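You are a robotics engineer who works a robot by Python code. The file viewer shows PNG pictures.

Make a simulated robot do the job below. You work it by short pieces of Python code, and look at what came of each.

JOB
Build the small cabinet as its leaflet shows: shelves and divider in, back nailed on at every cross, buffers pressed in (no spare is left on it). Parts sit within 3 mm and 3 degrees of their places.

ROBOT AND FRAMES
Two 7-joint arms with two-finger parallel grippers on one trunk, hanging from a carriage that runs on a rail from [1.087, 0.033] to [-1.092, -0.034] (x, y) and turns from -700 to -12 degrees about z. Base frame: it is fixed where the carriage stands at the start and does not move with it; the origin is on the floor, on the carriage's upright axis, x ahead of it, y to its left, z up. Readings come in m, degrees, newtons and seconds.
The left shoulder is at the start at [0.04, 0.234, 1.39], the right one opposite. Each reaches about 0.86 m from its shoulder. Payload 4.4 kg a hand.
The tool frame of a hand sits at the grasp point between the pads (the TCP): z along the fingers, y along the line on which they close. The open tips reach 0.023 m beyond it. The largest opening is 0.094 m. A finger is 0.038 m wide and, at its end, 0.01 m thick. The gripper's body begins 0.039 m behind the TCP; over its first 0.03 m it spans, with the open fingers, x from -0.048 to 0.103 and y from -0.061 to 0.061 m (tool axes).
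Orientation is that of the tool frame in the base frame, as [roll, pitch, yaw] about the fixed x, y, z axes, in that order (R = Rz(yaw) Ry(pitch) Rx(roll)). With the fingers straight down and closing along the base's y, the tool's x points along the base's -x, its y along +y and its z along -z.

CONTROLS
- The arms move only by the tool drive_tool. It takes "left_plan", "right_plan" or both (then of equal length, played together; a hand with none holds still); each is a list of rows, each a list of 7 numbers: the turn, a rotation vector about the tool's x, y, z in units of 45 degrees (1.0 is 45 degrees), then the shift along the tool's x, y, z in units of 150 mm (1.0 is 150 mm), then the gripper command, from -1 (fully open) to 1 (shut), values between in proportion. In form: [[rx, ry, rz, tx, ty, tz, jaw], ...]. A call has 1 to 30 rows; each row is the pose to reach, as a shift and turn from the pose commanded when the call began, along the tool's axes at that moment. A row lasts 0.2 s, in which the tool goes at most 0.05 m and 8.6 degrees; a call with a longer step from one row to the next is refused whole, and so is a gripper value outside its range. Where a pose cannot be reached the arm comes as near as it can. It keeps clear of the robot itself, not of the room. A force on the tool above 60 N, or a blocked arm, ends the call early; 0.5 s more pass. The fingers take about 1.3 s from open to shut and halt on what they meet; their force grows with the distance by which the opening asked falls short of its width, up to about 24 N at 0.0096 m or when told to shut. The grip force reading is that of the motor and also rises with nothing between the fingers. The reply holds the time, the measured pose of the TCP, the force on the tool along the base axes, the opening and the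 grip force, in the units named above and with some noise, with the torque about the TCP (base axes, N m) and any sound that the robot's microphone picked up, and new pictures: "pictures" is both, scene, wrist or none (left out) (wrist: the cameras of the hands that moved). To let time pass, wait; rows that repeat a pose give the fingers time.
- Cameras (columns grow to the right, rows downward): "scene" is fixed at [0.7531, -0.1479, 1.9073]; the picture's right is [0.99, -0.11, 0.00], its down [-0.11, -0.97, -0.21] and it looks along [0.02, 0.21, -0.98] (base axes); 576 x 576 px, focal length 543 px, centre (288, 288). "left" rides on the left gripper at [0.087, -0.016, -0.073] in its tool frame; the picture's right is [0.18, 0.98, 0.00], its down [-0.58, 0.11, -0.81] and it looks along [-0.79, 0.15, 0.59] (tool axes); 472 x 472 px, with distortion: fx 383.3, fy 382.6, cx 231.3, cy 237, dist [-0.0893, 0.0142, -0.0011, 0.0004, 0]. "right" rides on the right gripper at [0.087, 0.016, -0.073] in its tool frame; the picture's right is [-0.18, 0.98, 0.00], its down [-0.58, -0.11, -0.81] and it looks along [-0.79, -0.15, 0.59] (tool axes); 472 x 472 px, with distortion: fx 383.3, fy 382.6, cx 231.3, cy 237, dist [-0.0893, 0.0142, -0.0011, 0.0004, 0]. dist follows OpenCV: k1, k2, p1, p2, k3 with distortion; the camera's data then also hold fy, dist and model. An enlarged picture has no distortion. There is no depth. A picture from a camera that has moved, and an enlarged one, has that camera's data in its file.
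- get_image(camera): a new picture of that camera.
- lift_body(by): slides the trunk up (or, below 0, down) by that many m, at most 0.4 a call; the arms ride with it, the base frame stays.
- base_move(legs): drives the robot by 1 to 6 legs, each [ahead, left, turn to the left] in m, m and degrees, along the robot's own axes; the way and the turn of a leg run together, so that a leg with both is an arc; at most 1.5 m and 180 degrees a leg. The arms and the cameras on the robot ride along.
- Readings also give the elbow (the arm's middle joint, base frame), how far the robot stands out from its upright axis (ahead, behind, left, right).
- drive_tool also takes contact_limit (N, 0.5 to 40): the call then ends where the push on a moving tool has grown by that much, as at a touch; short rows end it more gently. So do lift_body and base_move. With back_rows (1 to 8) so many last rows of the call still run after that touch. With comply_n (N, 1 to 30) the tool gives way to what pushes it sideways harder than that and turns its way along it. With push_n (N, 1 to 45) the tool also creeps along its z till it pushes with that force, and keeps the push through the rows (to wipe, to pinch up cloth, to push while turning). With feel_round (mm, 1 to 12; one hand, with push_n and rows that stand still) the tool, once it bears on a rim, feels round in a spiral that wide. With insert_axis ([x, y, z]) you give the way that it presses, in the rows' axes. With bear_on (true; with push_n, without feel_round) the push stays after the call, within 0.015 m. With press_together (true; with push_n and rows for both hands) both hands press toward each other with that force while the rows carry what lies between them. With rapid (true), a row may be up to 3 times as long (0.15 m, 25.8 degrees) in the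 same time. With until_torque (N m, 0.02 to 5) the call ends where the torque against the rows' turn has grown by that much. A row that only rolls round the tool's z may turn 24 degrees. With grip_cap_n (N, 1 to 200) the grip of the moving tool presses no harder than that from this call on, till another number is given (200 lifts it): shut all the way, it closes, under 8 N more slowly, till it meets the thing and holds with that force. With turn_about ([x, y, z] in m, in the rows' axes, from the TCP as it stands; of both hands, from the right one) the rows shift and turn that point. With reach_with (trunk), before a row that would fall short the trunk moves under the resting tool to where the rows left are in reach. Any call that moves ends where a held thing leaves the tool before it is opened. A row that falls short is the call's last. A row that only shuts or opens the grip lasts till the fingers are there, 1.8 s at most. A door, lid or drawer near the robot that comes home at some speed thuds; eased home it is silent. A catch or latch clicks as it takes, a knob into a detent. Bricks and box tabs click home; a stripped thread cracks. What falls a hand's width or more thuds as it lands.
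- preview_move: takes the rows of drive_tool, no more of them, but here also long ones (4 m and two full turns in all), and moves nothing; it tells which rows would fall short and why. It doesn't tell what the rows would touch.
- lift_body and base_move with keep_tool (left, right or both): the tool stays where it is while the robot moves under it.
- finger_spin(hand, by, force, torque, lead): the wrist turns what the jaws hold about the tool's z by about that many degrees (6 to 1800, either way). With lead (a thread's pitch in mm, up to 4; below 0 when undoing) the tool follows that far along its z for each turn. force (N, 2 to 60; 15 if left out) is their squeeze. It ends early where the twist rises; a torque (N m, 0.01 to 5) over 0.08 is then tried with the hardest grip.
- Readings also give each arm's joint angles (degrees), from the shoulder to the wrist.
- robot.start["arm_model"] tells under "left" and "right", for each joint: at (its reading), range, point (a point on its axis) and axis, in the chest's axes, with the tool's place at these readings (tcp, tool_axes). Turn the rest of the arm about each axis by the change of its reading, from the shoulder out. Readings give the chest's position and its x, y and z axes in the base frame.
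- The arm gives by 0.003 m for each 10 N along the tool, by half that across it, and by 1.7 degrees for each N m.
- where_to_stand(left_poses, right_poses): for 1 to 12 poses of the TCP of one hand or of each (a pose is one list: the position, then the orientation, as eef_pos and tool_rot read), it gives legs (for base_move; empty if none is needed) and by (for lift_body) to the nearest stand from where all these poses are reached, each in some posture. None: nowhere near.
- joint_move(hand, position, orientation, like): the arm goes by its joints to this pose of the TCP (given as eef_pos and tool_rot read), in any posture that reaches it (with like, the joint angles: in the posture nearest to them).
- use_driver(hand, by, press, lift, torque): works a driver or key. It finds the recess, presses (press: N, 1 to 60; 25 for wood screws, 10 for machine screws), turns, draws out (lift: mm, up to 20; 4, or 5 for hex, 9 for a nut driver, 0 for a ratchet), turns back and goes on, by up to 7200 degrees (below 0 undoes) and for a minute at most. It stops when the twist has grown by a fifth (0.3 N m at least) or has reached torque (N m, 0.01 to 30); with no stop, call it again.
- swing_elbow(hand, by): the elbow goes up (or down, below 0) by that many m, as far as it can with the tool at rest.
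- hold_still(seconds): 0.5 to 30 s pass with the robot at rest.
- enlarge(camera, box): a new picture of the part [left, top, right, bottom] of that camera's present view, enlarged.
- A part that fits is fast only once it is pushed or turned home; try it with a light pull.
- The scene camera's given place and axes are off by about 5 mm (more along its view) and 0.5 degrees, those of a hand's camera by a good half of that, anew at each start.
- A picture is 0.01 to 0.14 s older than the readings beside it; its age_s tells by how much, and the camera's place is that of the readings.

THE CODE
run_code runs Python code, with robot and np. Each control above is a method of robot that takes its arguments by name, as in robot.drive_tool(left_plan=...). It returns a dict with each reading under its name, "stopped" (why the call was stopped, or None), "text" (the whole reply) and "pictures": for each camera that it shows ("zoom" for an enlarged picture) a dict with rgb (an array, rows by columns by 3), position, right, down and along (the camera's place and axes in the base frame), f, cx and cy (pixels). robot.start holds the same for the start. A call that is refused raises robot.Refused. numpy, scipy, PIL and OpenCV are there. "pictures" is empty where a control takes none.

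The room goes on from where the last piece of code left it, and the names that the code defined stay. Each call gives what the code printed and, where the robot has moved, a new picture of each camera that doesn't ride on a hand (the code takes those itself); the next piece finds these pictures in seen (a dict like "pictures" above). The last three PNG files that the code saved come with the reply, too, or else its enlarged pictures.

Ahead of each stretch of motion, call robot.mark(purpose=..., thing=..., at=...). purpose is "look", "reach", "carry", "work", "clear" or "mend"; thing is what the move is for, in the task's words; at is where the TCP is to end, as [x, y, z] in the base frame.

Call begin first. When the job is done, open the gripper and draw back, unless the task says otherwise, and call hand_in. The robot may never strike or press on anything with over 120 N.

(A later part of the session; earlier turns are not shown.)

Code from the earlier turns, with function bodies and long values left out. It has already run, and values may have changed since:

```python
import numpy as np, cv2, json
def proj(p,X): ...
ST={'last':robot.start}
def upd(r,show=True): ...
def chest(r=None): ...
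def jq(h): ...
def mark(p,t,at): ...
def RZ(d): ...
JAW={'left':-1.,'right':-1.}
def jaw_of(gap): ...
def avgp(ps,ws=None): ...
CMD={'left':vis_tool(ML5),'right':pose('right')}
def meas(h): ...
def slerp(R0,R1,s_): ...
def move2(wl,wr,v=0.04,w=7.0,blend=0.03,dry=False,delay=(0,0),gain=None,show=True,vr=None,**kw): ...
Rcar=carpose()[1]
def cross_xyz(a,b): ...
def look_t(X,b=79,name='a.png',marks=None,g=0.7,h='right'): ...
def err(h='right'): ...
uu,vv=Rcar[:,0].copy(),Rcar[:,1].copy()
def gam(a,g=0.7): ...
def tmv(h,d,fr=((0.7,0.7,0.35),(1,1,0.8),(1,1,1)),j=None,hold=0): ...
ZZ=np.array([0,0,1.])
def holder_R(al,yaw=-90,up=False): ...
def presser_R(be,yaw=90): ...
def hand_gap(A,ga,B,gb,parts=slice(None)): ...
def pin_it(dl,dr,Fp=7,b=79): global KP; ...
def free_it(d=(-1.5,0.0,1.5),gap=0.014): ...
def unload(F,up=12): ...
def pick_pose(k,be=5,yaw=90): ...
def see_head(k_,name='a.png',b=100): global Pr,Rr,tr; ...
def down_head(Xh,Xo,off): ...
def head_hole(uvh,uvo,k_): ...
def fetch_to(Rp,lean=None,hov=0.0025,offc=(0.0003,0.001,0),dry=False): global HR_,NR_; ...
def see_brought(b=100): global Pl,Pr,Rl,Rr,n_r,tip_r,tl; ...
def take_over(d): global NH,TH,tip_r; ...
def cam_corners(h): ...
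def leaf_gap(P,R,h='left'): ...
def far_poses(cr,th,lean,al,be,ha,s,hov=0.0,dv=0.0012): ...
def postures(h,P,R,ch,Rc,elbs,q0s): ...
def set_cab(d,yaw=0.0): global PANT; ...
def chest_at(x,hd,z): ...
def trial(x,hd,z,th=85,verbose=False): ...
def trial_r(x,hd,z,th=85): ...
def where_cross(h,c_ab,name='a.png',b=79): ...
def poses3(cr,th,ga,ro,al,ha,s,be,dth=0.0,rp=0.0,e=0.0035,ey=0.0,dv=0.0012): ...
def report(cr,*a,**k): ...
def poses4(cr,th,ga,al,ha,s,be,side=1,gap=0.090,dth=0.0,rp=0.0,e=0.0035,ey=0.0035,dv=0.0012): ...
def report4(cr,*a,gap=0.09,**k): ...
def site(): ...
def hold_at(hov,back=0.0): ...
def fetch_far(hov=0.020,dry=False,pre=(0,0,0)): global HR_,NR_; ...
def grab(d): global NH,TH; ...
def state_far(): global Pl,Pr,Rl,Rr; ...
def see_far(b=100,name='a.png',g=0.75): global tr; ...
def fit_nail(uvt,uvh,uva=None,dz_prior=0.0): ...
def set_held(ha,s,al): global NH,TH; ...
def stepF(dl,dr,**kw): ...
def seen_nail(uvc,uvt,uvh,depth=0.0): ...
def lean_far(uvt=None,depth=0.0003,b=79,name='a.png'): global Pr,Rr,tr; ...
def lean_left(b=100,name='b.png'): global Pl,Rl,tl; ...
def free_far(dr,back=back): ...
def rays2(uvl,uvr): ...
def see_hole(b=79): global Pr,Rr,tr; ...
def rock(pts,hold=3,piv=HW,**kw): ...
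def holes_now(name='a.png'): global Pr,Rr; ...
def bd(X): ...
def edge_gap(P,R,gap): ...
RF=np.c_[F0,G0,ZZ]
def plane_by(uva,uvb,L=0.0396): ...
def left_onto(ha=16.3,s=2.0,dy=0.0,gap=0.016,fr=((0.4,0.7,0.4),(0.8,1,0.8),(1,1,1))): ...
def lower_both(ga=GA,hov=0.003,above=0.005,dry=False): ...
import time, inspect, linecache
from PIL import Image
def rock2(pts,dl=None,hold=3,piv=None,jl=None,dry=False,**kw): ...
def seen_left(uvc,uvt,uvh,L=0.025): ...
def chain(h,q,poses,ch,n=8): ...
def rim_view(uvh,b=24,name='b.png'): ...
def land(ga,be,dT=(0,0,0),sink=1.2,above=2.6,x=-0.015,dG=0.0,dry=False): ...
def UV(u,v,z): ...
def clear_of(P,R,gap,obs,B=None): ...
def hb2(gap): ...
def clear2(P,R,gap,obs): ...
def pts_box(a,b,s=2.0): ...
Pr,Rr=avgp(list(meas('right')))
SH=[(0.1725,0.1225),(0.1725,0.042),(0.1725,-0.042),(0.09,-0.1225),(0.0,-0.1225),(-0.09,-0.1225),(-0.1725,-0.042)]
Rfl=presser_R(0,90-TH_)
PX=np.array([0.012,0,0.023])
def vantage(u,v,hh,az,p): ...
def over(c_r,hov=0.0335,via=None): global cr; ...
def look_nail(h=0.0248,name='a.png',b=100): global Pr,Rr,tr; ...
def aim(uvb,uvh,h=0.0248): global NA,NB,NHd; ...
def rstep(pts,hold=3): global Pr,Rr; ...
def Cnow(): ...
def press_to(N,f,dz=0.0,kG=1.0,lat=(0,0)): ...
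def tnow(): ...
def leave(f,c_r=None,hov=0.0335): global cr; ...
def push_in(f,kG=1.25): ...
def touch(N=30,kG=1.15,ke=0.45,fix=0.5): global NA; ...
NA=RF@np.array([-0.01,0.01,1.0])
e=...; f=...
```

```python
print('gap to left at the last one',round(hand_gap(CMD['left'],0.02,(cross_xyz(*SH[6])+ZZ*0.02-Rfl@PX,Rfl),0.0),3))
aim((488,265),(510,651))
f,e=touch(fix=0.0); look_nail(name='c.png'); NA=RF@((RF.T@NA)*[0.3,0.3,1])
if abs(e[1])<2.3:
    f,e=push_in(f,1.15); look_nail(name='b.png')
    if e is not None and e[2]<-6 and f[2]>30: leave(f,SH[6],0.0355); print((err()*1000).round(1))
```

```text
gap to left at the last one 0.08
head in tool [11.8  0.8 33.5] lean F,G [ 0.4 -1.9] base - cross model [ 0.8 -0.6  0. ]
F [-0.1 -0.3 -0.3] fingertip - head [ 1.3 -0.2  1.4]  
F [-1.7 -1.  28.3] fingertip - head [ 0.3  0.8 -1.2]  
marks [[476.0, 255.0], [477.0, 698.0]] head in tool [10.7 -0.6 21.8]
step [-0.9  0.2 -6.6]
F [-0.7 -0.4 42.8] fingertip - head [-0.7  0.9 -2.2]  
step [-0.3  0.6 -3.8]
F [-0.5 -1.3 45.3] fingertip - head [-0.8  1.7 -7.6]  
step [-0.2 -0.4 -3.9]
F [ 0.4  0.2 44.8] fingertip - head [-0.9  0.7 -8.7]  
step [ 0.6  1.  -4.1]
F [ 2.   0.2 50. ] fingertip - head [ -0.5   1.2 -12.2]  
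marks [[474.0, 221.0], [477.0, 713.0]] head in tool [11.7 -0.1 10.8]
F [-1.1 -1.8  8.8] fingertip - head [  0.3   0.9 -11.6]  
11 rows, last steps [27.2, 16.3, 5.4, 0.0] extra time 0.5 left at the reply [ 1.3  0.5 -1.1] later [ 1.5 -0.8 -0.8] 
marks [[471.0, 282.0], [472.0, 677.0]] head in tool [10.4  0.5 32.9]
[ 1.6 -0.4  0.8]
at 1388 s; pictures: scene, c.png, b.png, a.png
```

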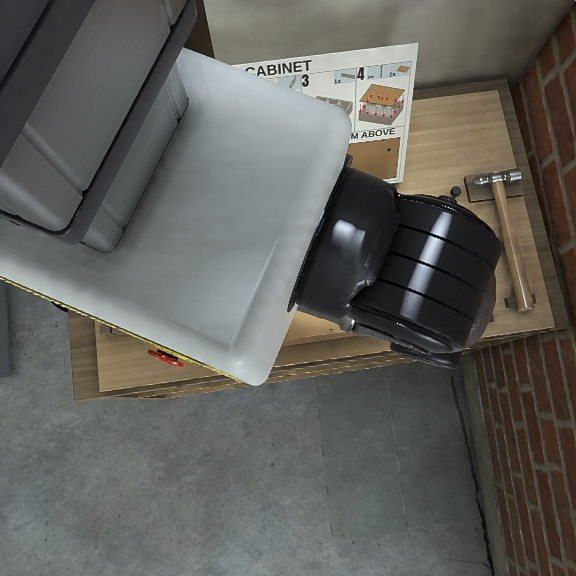

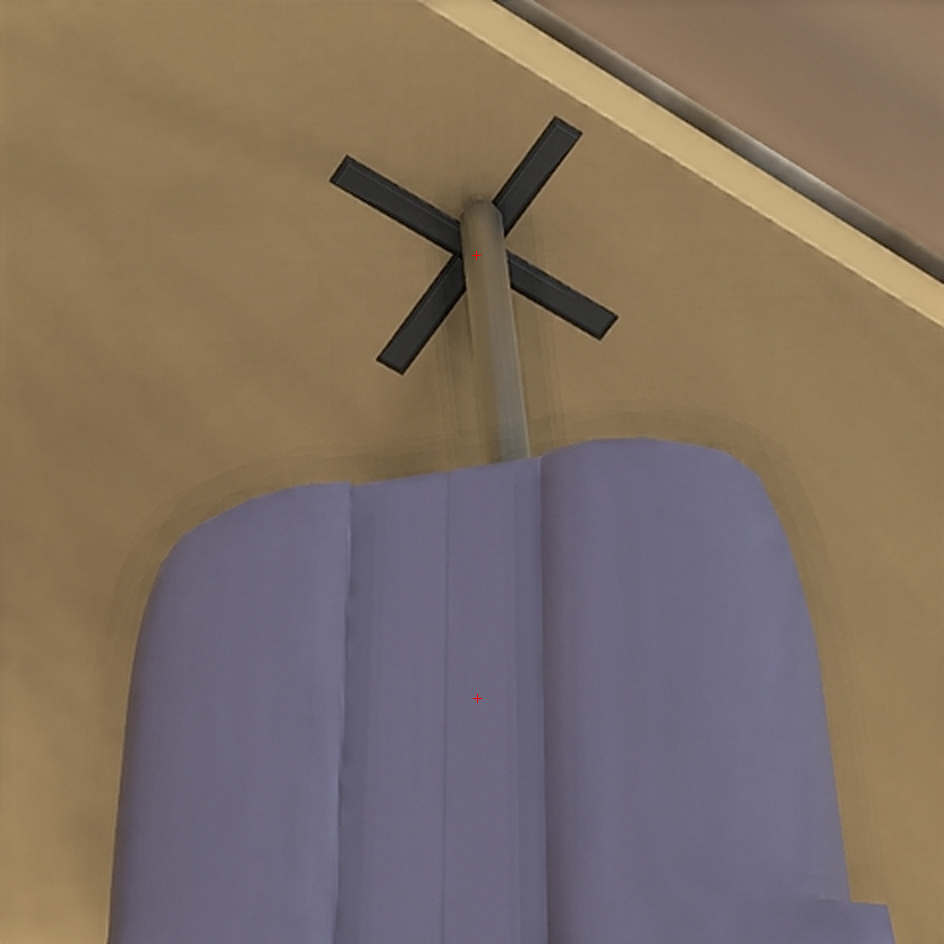

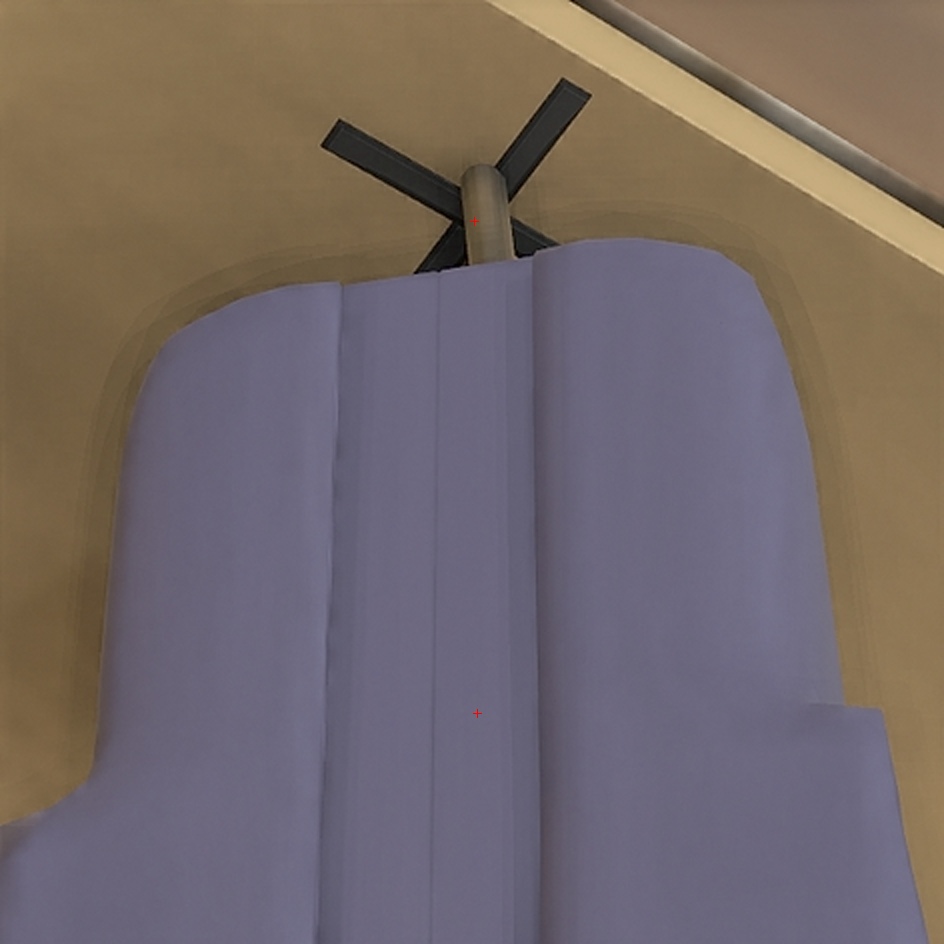

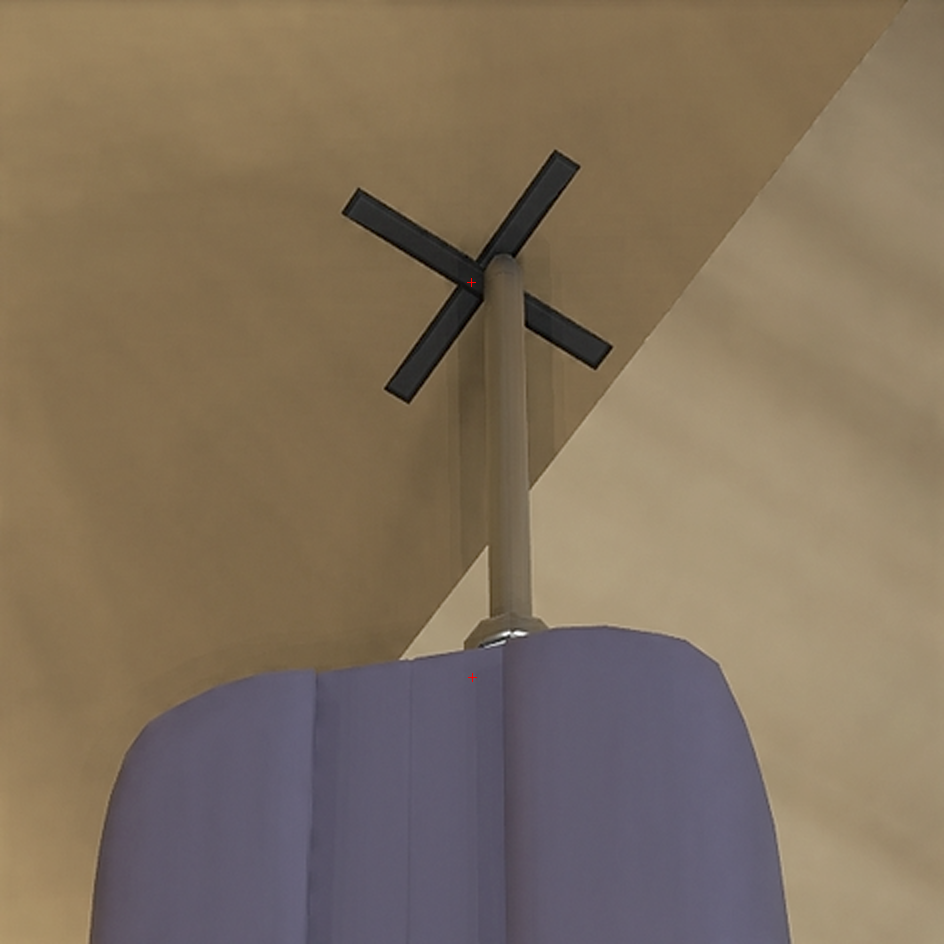

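```python
aim((504,266),(511,674))
f,e=touch(fix=0.1); look_nail(name='c.png'); NA=RF@((RF.T@NA)*[0.3,0.3,1])
if abs(e[1])<2.3:
    f,e=push_in(f,1.15)
    if e is not None and e[2]<-6 and f[2]>30: leave(f); look_nail(h=0.014,name='b.png')
Image.fromarray(gam(robot.get_image(camera='right')['pictures']['right']['rgb'],0.8)).resize((944,944),Image.BICUBIC).save('a.png')
```

```text
head in tool [10.2  1.8 32.9] lean F,G [-1.3  0.1] base - cross model [ 0.4 -1.4  0. ]
F [0.3 0.2 0.3] fingertip - head [ 0.3 -0.4  0.5]  
F [-0.1 -0.1 24.6] fingertip - head [ 0.9 -0.  -1.2]  
marks [[483.0, 255.0], [478.0, 697.0]] head in tool [11.3 -1.4 21.8]
step [ 1.8  0.5 -8.3]
F [ 2.2  0.1 47.1] fingertip - head [ 1.2 -1.6 -2.1]  
step [ 2.7  0.3 -2.6]
F [-1.4 -0.4 29.8] fingertip - head [  4.5  -1.5 -11.1]
at 1394 s; pictures: scene, c.png, a.png
```

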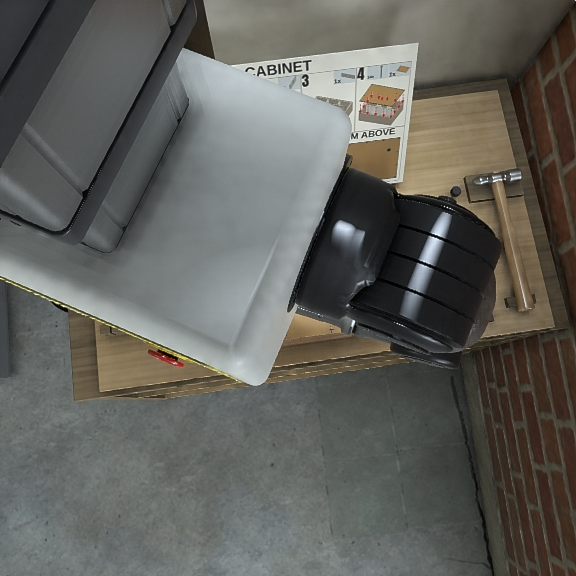

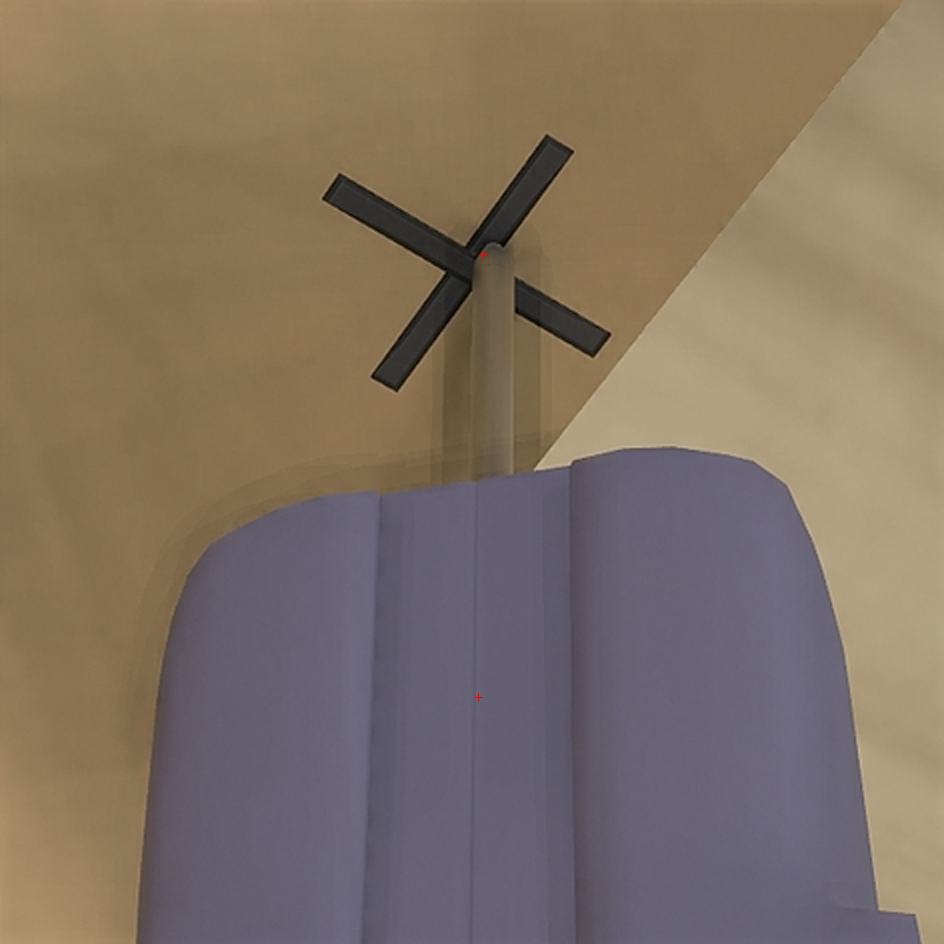

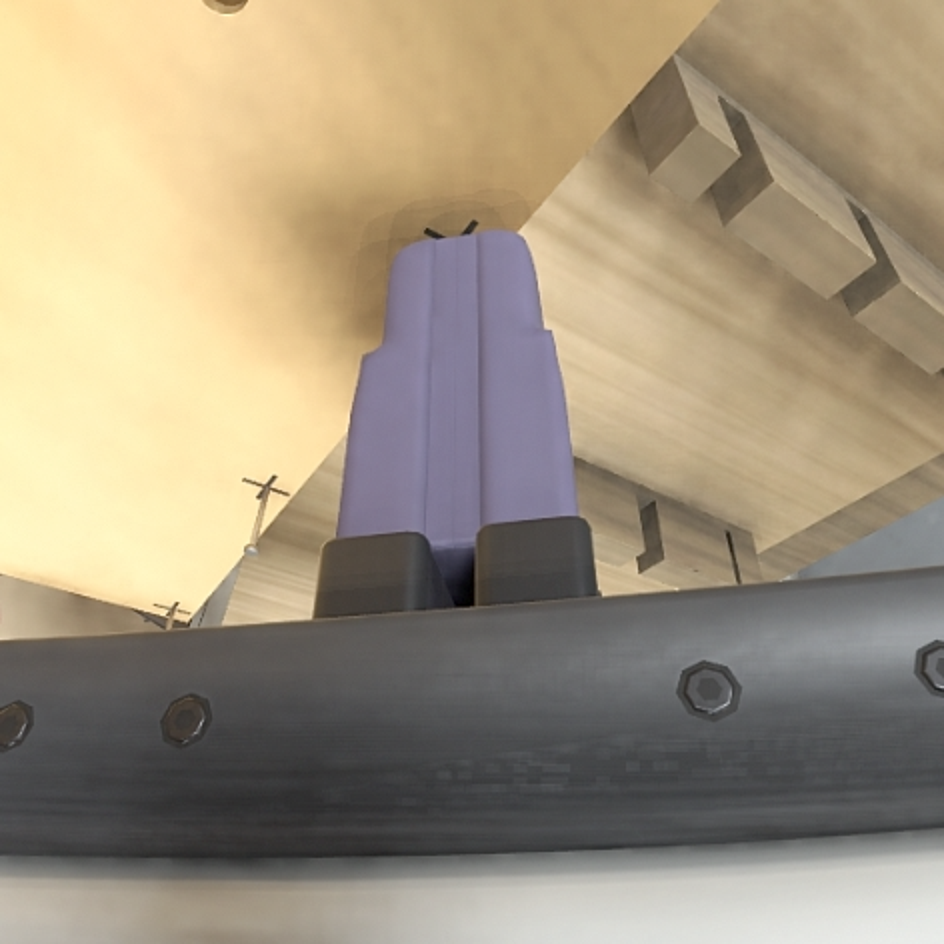

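```python
print(ST['last']['right_finger_gap'],ST['last']['right_grasp_force'],ST['last']['right_wrist_torque'],ST['last']['right_tool_rot'],ST['last']['text'][-120:]); look_nail(h=0.014,b=79)
Image.fromarray(gam(robot.get_image(camera='left')['pictures']['left']['rgb'],0.8)).resize((944,944),Image.BICUBIC).save('b.png')
```

```text
0.0 18.1 [-0.05, -0.1, 0.0] [179.9, 0.1, -45.1] st axes: [[0.4915, 0.8709, 0.0], [-0.8709, 0.4915, 0.0002], [0.0002, -0.0001, 1.0]]
stops so far: 1, the hardest at 90 N
marks [[486.0, 150.0], [482.0, 484.0]] head in tool [ 7.6 -2.8 22.7]
at 1394 s; pictures: a.png, b.png
```

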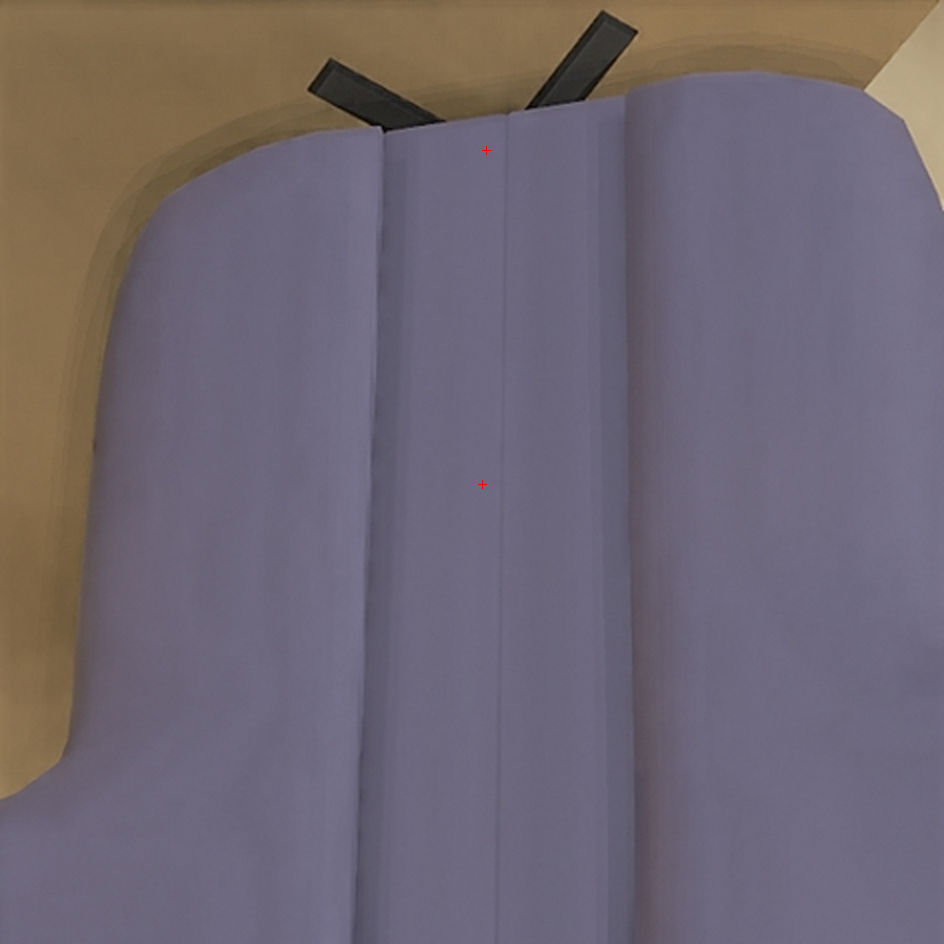

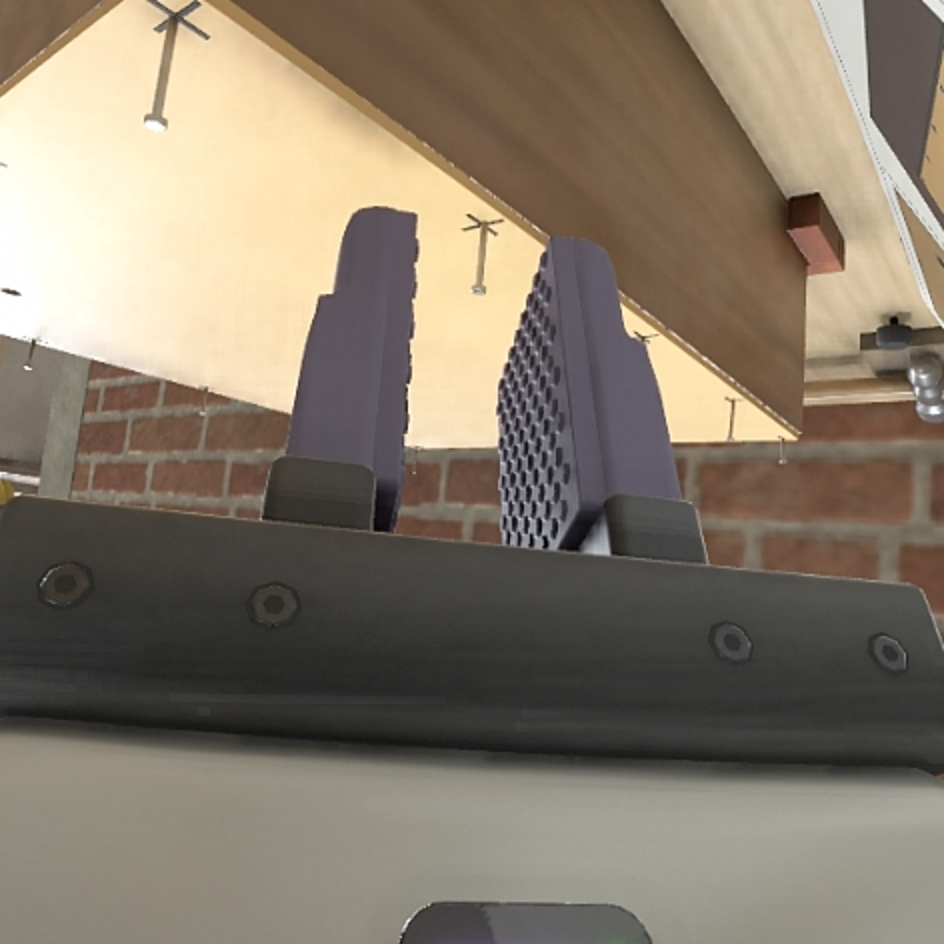

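```python
mark('clear','nail',CMD['right'][0]+ZZ*0.02)
d=Cnow()@(f-np.array([0,0,6.])); f,e=rstep([d*0.3,d*0.65,d*0.92,d],hold=2); print(ST['last']['right_wrist_torque'])
f,e=rstep([(0,0,2),(0,0,4)],hold=3); look_nail(h=0.014,b=79)
```

```text
F [ 1.5 -1.2  2.2] fingertip - head [  4.9  -1.7 -11.9]  
[-0.06, 0.0, 0.03]
F [ 0.2 -0.3 -1.1] fingertip - head [ 4.2  0.1 -8.1]  
marks [[483.0, 163.0], [481.0, 487.0]] head in tool [ 7.9 -1.2 25.7]
at 1396 s; pictures: scene, a.png
```

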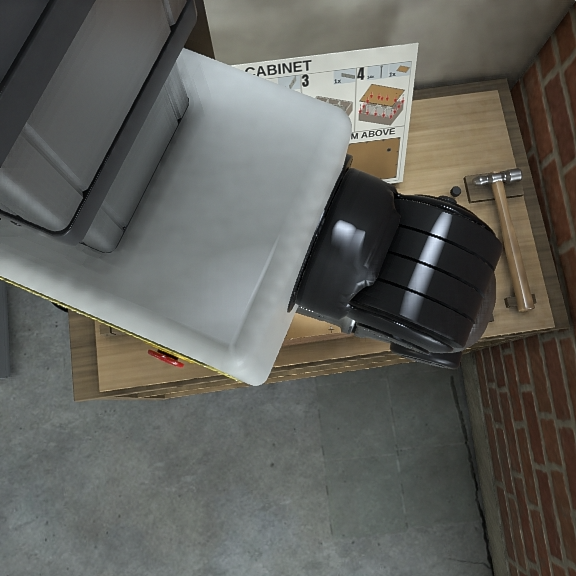

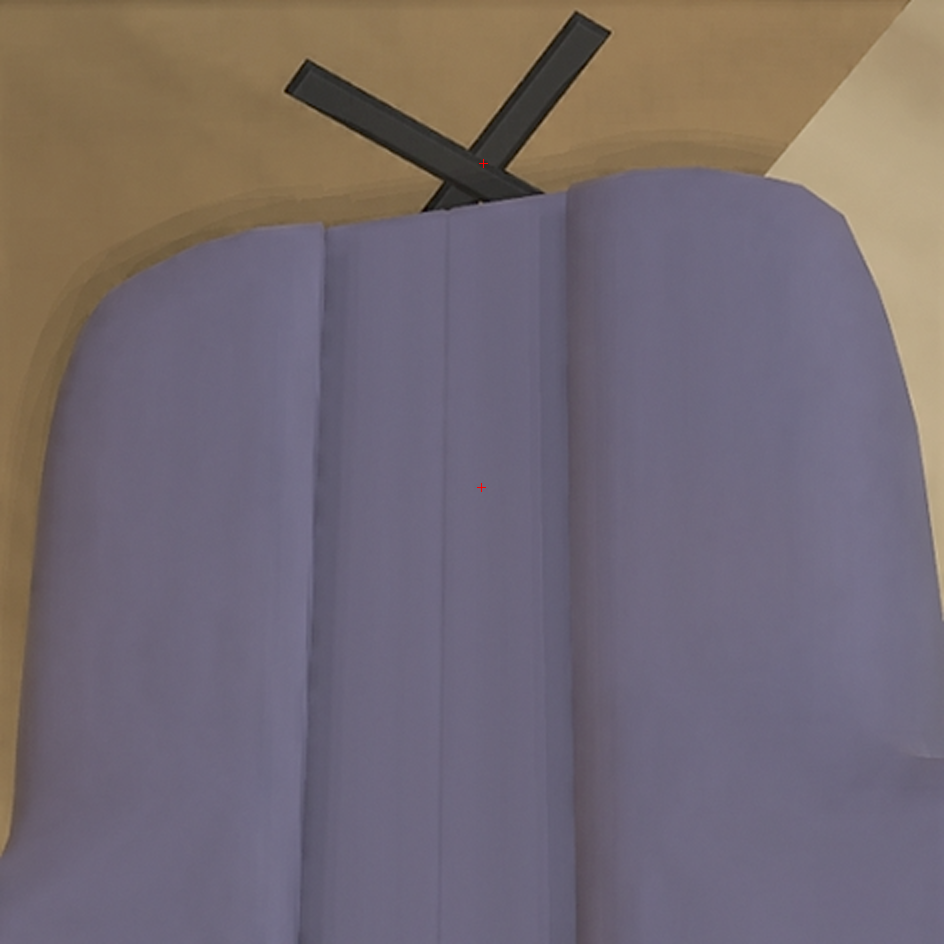

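```python
f,e=rstep([(0,0,2),(0,0,4)],hold=3)
if f[2]>-2.5: f,e=rstep([(-2,0,4),(-5,0,9),(-6,0,11)],hold=3)
look_nail(h=0.014,b=100)
```

```text
F [0.2 0.1 0. ] fingertip - head [ 4.5 -1.  -3.6]  
F [-0.2 -0.2 -0.1] fingertip - head [-1.3 -0.6  7.2]  
marks [[479.0, 279.0], [474.0, 495.0]] head in tool [13.4 -1.9 41. ]
at 1399 s; pictures: scene, a.png
```

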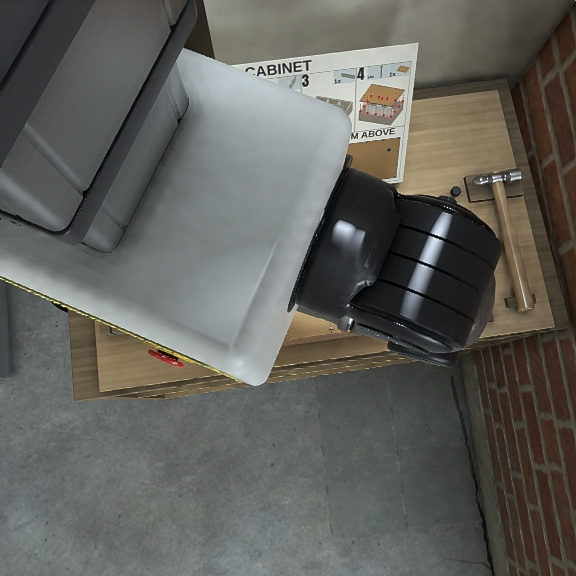

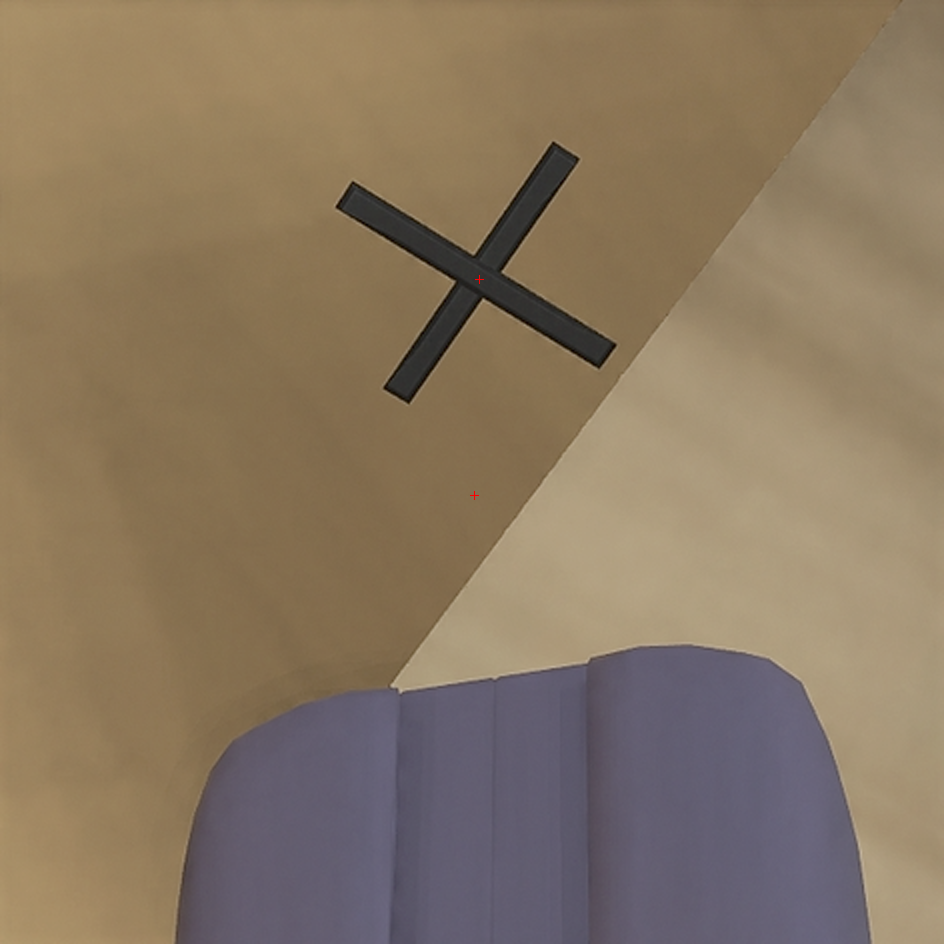

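```python
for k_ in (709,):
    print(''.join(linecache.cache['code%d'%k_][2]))
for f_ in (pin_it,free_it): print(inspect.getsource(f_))
for h in CMD: CMD[h]=avgp(list(meas(h)))
ch=chest(); TWg=np.array([0.005,-0.003,0.037])
for th in (0,20,47):
    Rr2=presser_R(40,90-th); Rl2=holder_R(50,-90-th); N=UV(-130,-20,885+85); f0=RZ(-th)@uu
    Pr2=N-Rr2@TWg; Pl2=N-Rl2@np.array([-0.007,0,0.016]); A,B,n=poses3((-0.1725,-0.042),th,40,0,42,0.0153,0.002,12,e=0.006,dv=0)
    print('TH',th,'gap',round(hand_gap((Pl2,Rl2),0.016,(Pr2,Rr2),0.0)*1000,1),round(hand_gap(A,0.001,B,0.0,slice(0,2))*1000,1),round(hand_gap(A,0.001,B,0.0,slice(2,None))*1000,1))
    chain('left',jq('left'),[CMD['left'],(Pl2-Rl2[:,2]*0.03,Rl2),(Pl2,Rl2),A],ch); chain('right',jq('right'),[CMD['right'],(Pr2,Rr2),B],ch)
```

```text
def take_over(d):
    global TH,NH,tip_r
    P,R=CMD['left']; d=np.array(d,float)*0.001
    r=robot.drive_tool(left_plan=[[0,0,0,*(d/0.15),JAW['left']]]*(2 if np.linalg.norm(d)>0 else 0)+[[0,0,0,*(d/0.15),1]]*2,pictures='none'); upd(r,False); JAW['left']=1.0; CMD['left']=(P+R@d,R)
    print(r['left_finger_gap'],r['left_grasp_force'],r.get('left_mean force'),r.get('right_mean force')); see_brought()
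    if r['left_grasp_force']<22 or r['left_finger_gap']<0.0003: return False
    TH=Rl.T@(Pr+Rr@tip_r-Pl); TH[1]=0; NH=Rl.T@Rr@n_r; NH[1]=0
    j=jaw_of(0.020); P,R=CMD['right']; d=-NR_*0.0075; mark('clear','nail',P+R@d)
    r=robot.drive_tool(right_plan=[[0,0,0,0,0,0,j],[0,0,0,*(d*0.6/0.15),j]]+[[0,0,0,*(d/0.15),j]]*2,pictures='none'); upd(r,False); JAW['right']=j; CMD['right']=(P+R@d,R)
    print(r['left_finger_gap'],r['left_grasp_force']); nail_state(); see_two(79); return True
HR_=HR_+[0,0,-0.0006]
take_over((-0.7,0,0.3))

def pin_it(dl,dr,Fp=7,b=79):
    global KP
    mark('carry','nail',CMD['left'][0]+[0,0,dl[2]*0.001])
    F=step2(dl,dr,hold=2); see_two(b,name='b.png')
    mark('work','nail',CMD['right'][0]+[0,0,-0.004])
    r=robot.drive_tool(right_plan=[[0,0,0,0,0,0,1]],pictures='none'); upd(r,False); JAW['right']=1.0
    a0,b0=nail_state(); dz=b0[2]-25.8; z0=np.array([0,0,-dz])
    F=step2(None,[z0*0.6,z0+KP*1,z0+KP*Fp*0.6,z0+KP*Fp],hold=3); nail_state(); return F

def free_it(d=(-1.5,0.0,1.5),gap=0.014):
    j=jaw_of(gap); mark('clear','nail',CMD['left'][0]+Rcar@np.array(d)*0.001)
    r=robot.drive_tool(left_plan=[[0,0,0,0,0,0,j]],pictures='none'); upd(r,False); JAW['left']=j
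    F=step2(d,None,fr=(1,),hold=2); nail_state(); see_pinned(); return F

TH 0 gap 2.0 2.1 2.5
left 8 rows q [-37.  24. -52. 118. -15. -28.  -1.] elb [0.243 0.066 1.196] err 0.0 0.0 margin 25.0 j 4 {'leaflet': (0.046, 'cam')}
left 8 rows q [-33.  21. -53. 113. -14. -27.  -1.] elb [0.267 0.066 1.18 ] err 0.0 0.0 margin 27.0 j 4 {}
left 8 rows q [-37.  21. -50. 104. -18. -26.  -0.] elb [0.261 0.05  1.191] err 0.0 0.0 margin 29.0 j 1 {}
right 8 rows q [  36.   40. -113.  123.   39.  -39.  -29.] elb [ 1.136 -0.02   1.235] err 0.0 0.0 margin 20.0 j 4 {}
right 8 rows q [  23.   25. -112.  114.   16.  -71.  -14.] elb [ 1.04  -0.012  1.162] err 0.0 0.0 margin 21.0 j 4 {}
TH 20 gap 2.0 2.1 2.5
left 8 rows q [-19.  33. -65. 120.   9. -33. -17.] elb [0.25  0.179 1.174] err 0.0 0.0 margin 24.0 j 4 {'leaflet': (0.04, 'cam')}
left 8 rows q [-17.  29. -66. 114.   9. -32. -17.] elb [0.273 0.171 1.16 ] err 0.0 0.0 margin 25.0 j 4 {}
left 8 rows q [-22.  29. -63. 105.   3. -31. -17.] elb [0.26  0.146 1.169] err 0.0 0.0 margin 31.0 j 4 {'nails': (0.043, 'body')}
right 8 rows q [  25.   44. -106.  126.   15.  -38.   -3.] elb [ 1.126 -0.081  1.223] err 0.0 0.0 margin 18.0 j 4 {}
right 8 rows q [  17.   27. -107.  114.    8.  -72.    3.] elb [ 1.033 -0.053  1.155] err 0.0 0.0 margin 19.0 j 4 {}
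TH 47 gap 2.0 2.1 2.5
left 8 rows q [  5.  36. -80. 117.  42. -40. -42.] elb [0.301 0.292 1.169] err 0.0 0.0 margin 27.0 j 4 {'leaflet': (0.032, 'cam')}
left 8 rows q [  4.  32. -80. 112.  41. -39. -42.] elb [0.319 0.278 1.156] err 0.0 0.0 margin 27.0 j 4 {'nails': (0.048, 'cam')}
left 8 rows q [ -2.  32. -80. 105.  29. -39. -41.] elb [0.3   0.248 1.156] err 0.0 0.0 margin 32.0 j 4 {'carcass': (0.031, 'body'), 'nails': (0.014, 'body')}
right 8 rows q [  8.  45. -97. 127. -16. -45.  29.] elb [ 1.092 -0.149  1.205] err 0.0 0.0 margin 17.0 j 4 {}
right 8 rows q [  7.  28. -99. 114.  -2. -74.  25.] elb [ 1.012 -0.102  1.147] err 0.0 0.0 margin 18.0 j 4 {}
at 1399 s; pictures: none, as the robot has not moved
```

```python
TH_=10; F0=RZ(-TH_)@uu; G0=np.cross(ZZ,F0); RF=np.c_[F0,G0,ZZ]; M_=Rcar.T@RF
Rr2=presser_R(40,90-TH_); Rl2=holder_R(50,-90-TH_); N=UV(-125,-20,885+80); Pr2=N-Rr2@TWg; Pl2=N-Rl2@np.array([-0.007,0,0.016])-Rl2[:,2]*0.03+Rl2[:,0]*0.004
Pl,Rl=CMD['left']; Pr,Rr=CMD['right']
wl=[(Pl+ZZ*0.025-vv*0.02-uu*0.01,slerp(Rl,Rl2,0.15),jaw_of(0.028)),(Pl2,Rl2)]; wr=[(Pr+ZZ*0.03+uu*0.01,slerp(Rr,Rr2,0.2),1.0),(Pr2,Rr2)]
mark('mend','nail',Pr2)
r=move2(wl+[wl[-1]],wr+[wr[-1]],v=0.025,vr=0.02,w=6,blend=0.015,gain=0,delay=(1,0),show=False,pictures='none'); print(r['stopped'],r['left_contact_force'],r['right_contact_force'],[l for l in r['text'].split('\n') if l.startswith('heard')])
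Pl,Rl=avgp(list(meas('left'))); Pr,Rr=avgp(list(meas('right')))
mk=[Rl.T@(Pr+Rr@np.array(x)-Pl) for x in ((0.005,0,0.023),(0.005,0,0.037),(-0.019,0,0.023),(0.019,0,0.023))]; tl=look_t(mk[0],118,'a.png',g=0.6,marks=mk,h='left'); print((proj(tl,mk)*2+.5).round(0).tolist())
Image.fromarray(gam(robot.get_image(camera='left')['pictures']['left']['rgb'],0.8)).resize((944,944),Image.BICUBIC).save('b.png')
```

```text
None [18.9, 24.0, 7.1] [-18.4, -24.4, -6.3] []
[[489.0, 491.0], [493.0, 254.0], [438.0, 841.0], [514.0, 314.0]]
at 1401 s; pictures: scene, a.png, b.png
```

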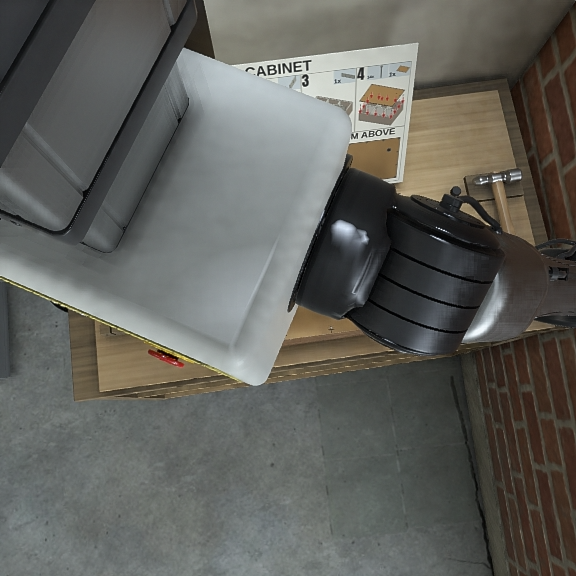

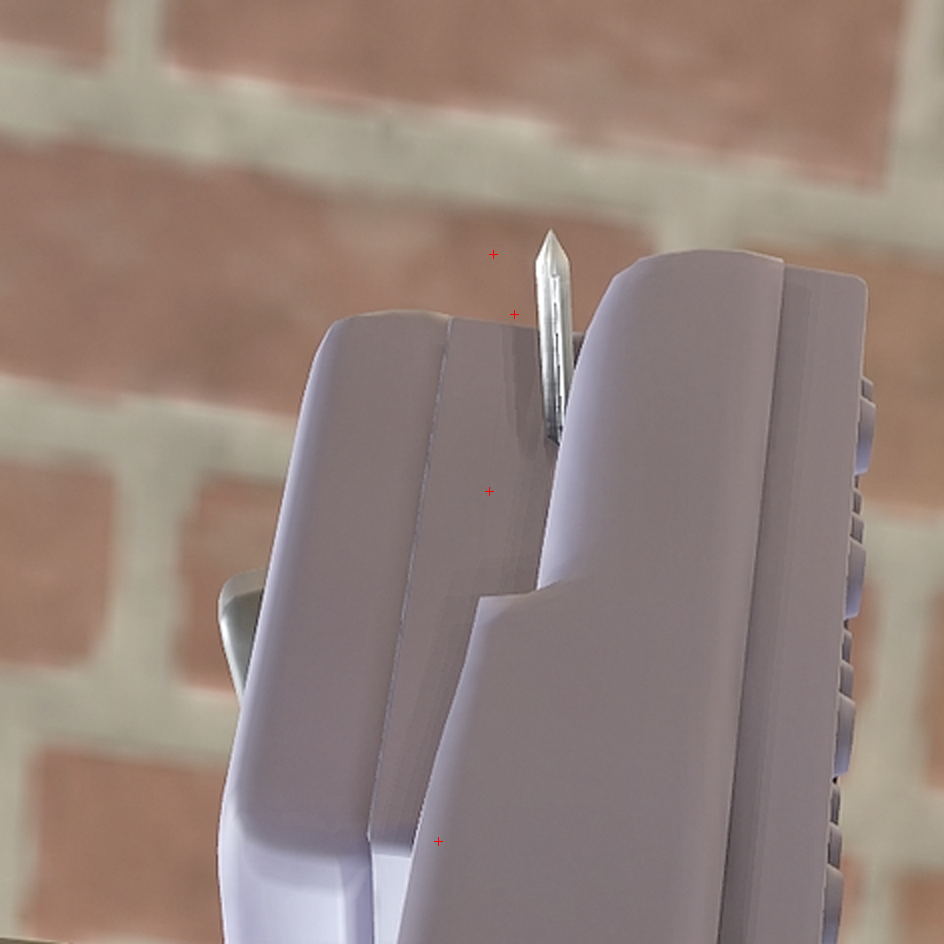

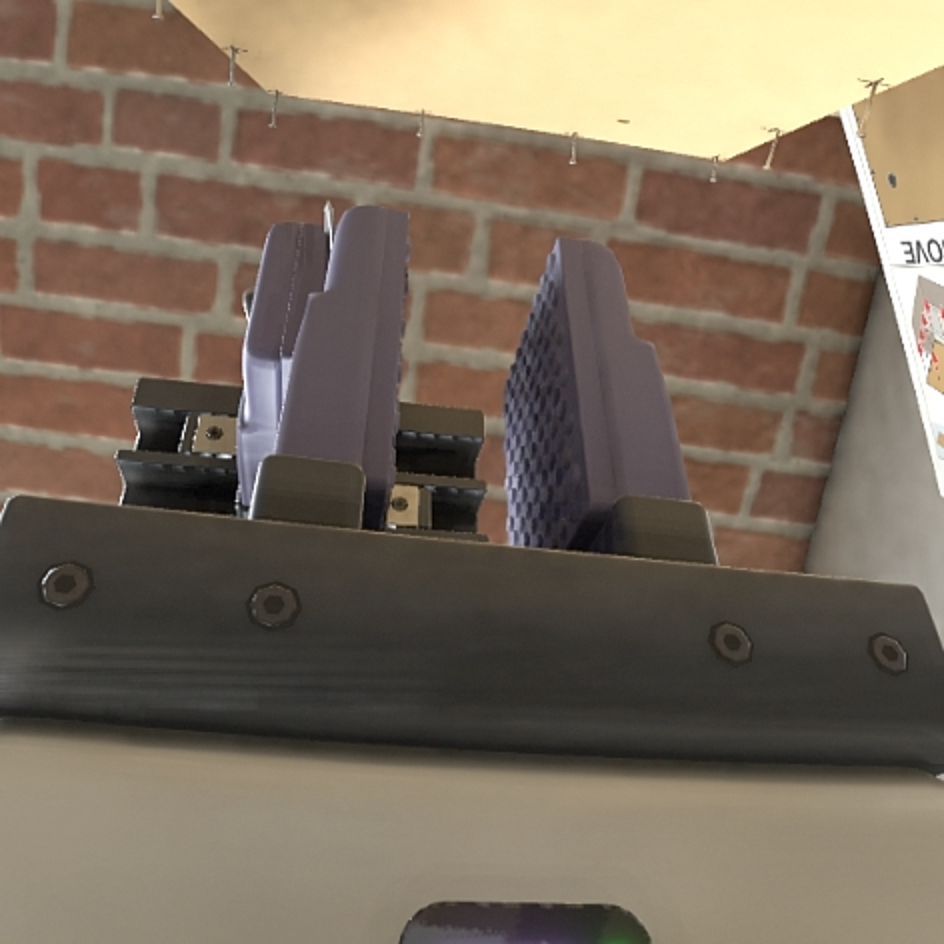

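```python
r=ST['last']
for h,(P,R) in (('left',(Pl,Rl)),('right',(Pr,Rr))):
    f=np.array(r[h+'_contact_force']); M=np.array(r[h+'_wrist_torque']); p0=np.cross(f,M)/(f@f)
    print(h,'f tool',(R.T@f).round(1),'line point (tool)',(R.T@p0*1000).round(0),'err tool',(err(h)*1000).round(1),'f FGZ',(RF.T@f).round(1),'err FGZ',(RF.T@CMD[h][1]@err(h)*1000).round(1))
print('gap',hand_gap((Pl,Rl),0.028,(Pr,Rr),0.0,slice(0,2)),hand_gap((Pl,Rl),0.028,(Pr,Rr),0.0))
print('right fingertip corners in left',[(Rl.T@(Pr+Rr@np.array([x,y,0.023])-Pl)*1000).round(0).tolist() for x in (-0.019,0.019) for y in (-0.01,0.01)])
print(r['left_finger_gap'],r['right_finger_gap'])
```

```text
left f tool [-15.6  25.9   8.5] line point (tool) [-18. -17.  18.] err tool [-7.5 11.4  0.5] f FGZ [15.3 26.4  7.1] err FGZ [ 5.3 11.4  5.4]
right f tool [-7.5 26.2 15.2] line point (tool) [-16. -11.  11.] err tool [-2.7 11.2  5.9] f FGZ [-14.7 -26.8  -6.3] err FGZ [ -5.9 -11.2  -2.8]
gap -0.0049270492626658745 -0.0049270492626658745
right fingertip corners in left [[-11.0, -17.0, 18.0], [-11.0, -37.0, 18.0], [-10.0, -18.0, 56.0], [-10.0, -38.0, 56.0]]
0.022 0.0
at 1401 s; pictures: none, as the robot has not moved
```

```python
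P,R=CMD['left']; pts=[np.array(x)*0.001 for x in ((0,9,0),(1,18,-1),(4,23,-3),(7,22,-4),(7,14,-4),(7,14,-4),(7,14,-4))]
mark('mend','nail',P+R@pts[-1]); r=robot.drive_tool(left_plan=[[0,0,0,*(x/0.15),JAW['left']] for x in pts],pictures='none'); upd(r,False); CMD['left']=(P+R@pts[-1],R)
print(r['left_mean force'],r['right_contact_force'],r['left_finger_gap'],(err('left')*1000).round(1),(err()*1000).round(1))
def see_jam(b=118):
    global Pl,Rl,Pr,Rr,tl
    Pl,Rl=avgp(list(meas('left'))); Pr,Rr=avgp(list(meas('right')))
    mk=[Rl.T@(Pr+Rr@np.array(x)-Pl) for x in ((0.008,-0.0033,0.023),(0.008,-0.0033,0.037),(-0.019,-0.0033,0.023),(0.019,-0.0033,0.023))]; tl=look_t(mk[0],b,'a.png',g=0.6,marks=mk,h='left'); print((proj(tl,mk)*2+.5).round(0).tolist(),'in left',(np.array(mk[:2])*1000).round(1).tolist())
see_jam()
```

```text
[0.06, -0.26, -0.12] [0.4, 0.1, -0.6] 0.0277 [ 1.3 -1.  -0.3] [ 0.2 -1.7  0.7]
[[482.0, 483.0], [511.0, 294.0], [452.0, 833.0], [493.0, 358.0]] in left [[-32.4, -11.0, 53.6], [-18.4, -11.0, 53.6]]
at 1403 s; pictures: scene, a.png
```

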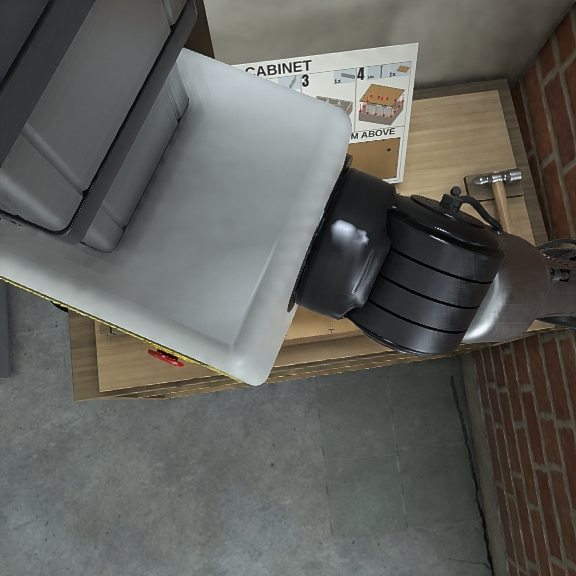

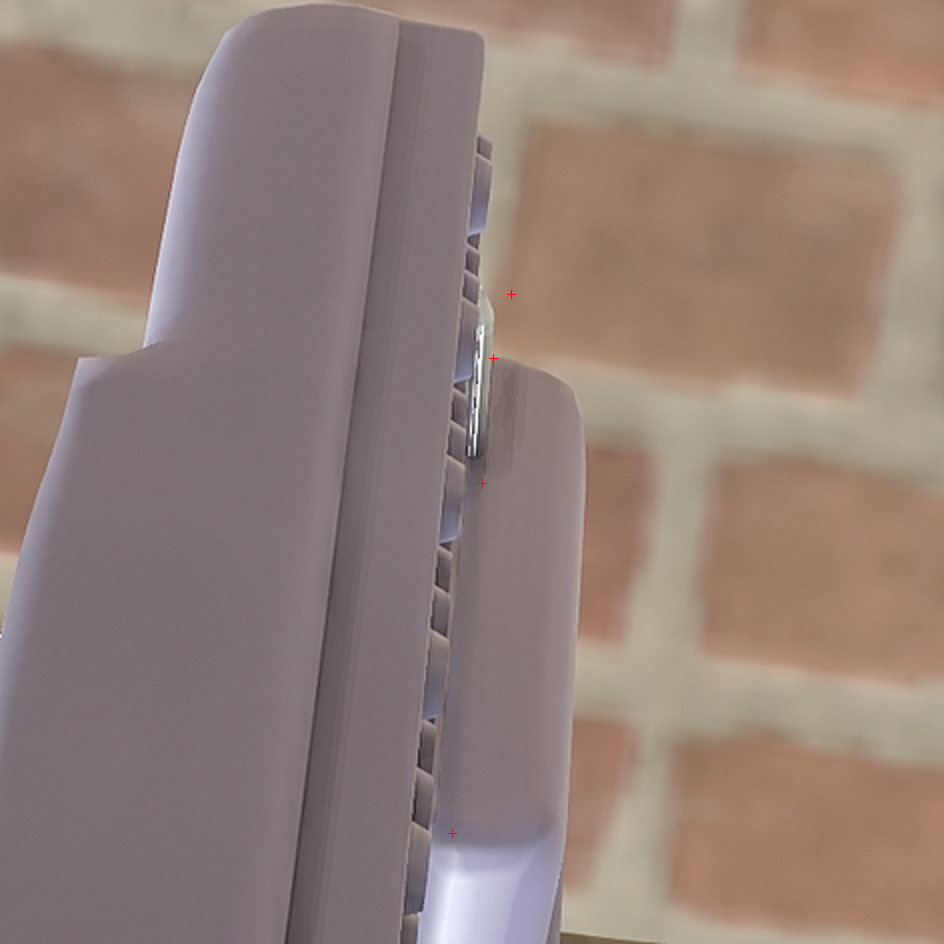

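```python
mark('mend','nail',CMD['left'][0]+Rl@np.array([-0.007,-0.012,0.022]))
r=tmv('left',(-7,-12,20),fr=((0.1,0.6,0.3),(0.6,0.95,0.7),(1,1,1)),hold=2,j=jaw_of(0.024)); see_jam(100)
```

```text
F [0.38, -0.08, -0.45] gap 0.0245 err [ 1.5 -1.3  0.3] 
[[477.0, 477.0], [534.0, 245.0], [466.0, 967.0], [481.0, 304.0]] in left [[-25.5, 1.1, 33.0], [-11.5, 1.1, 32.9]]
at 1404 s; pictures: scene, a.png
```

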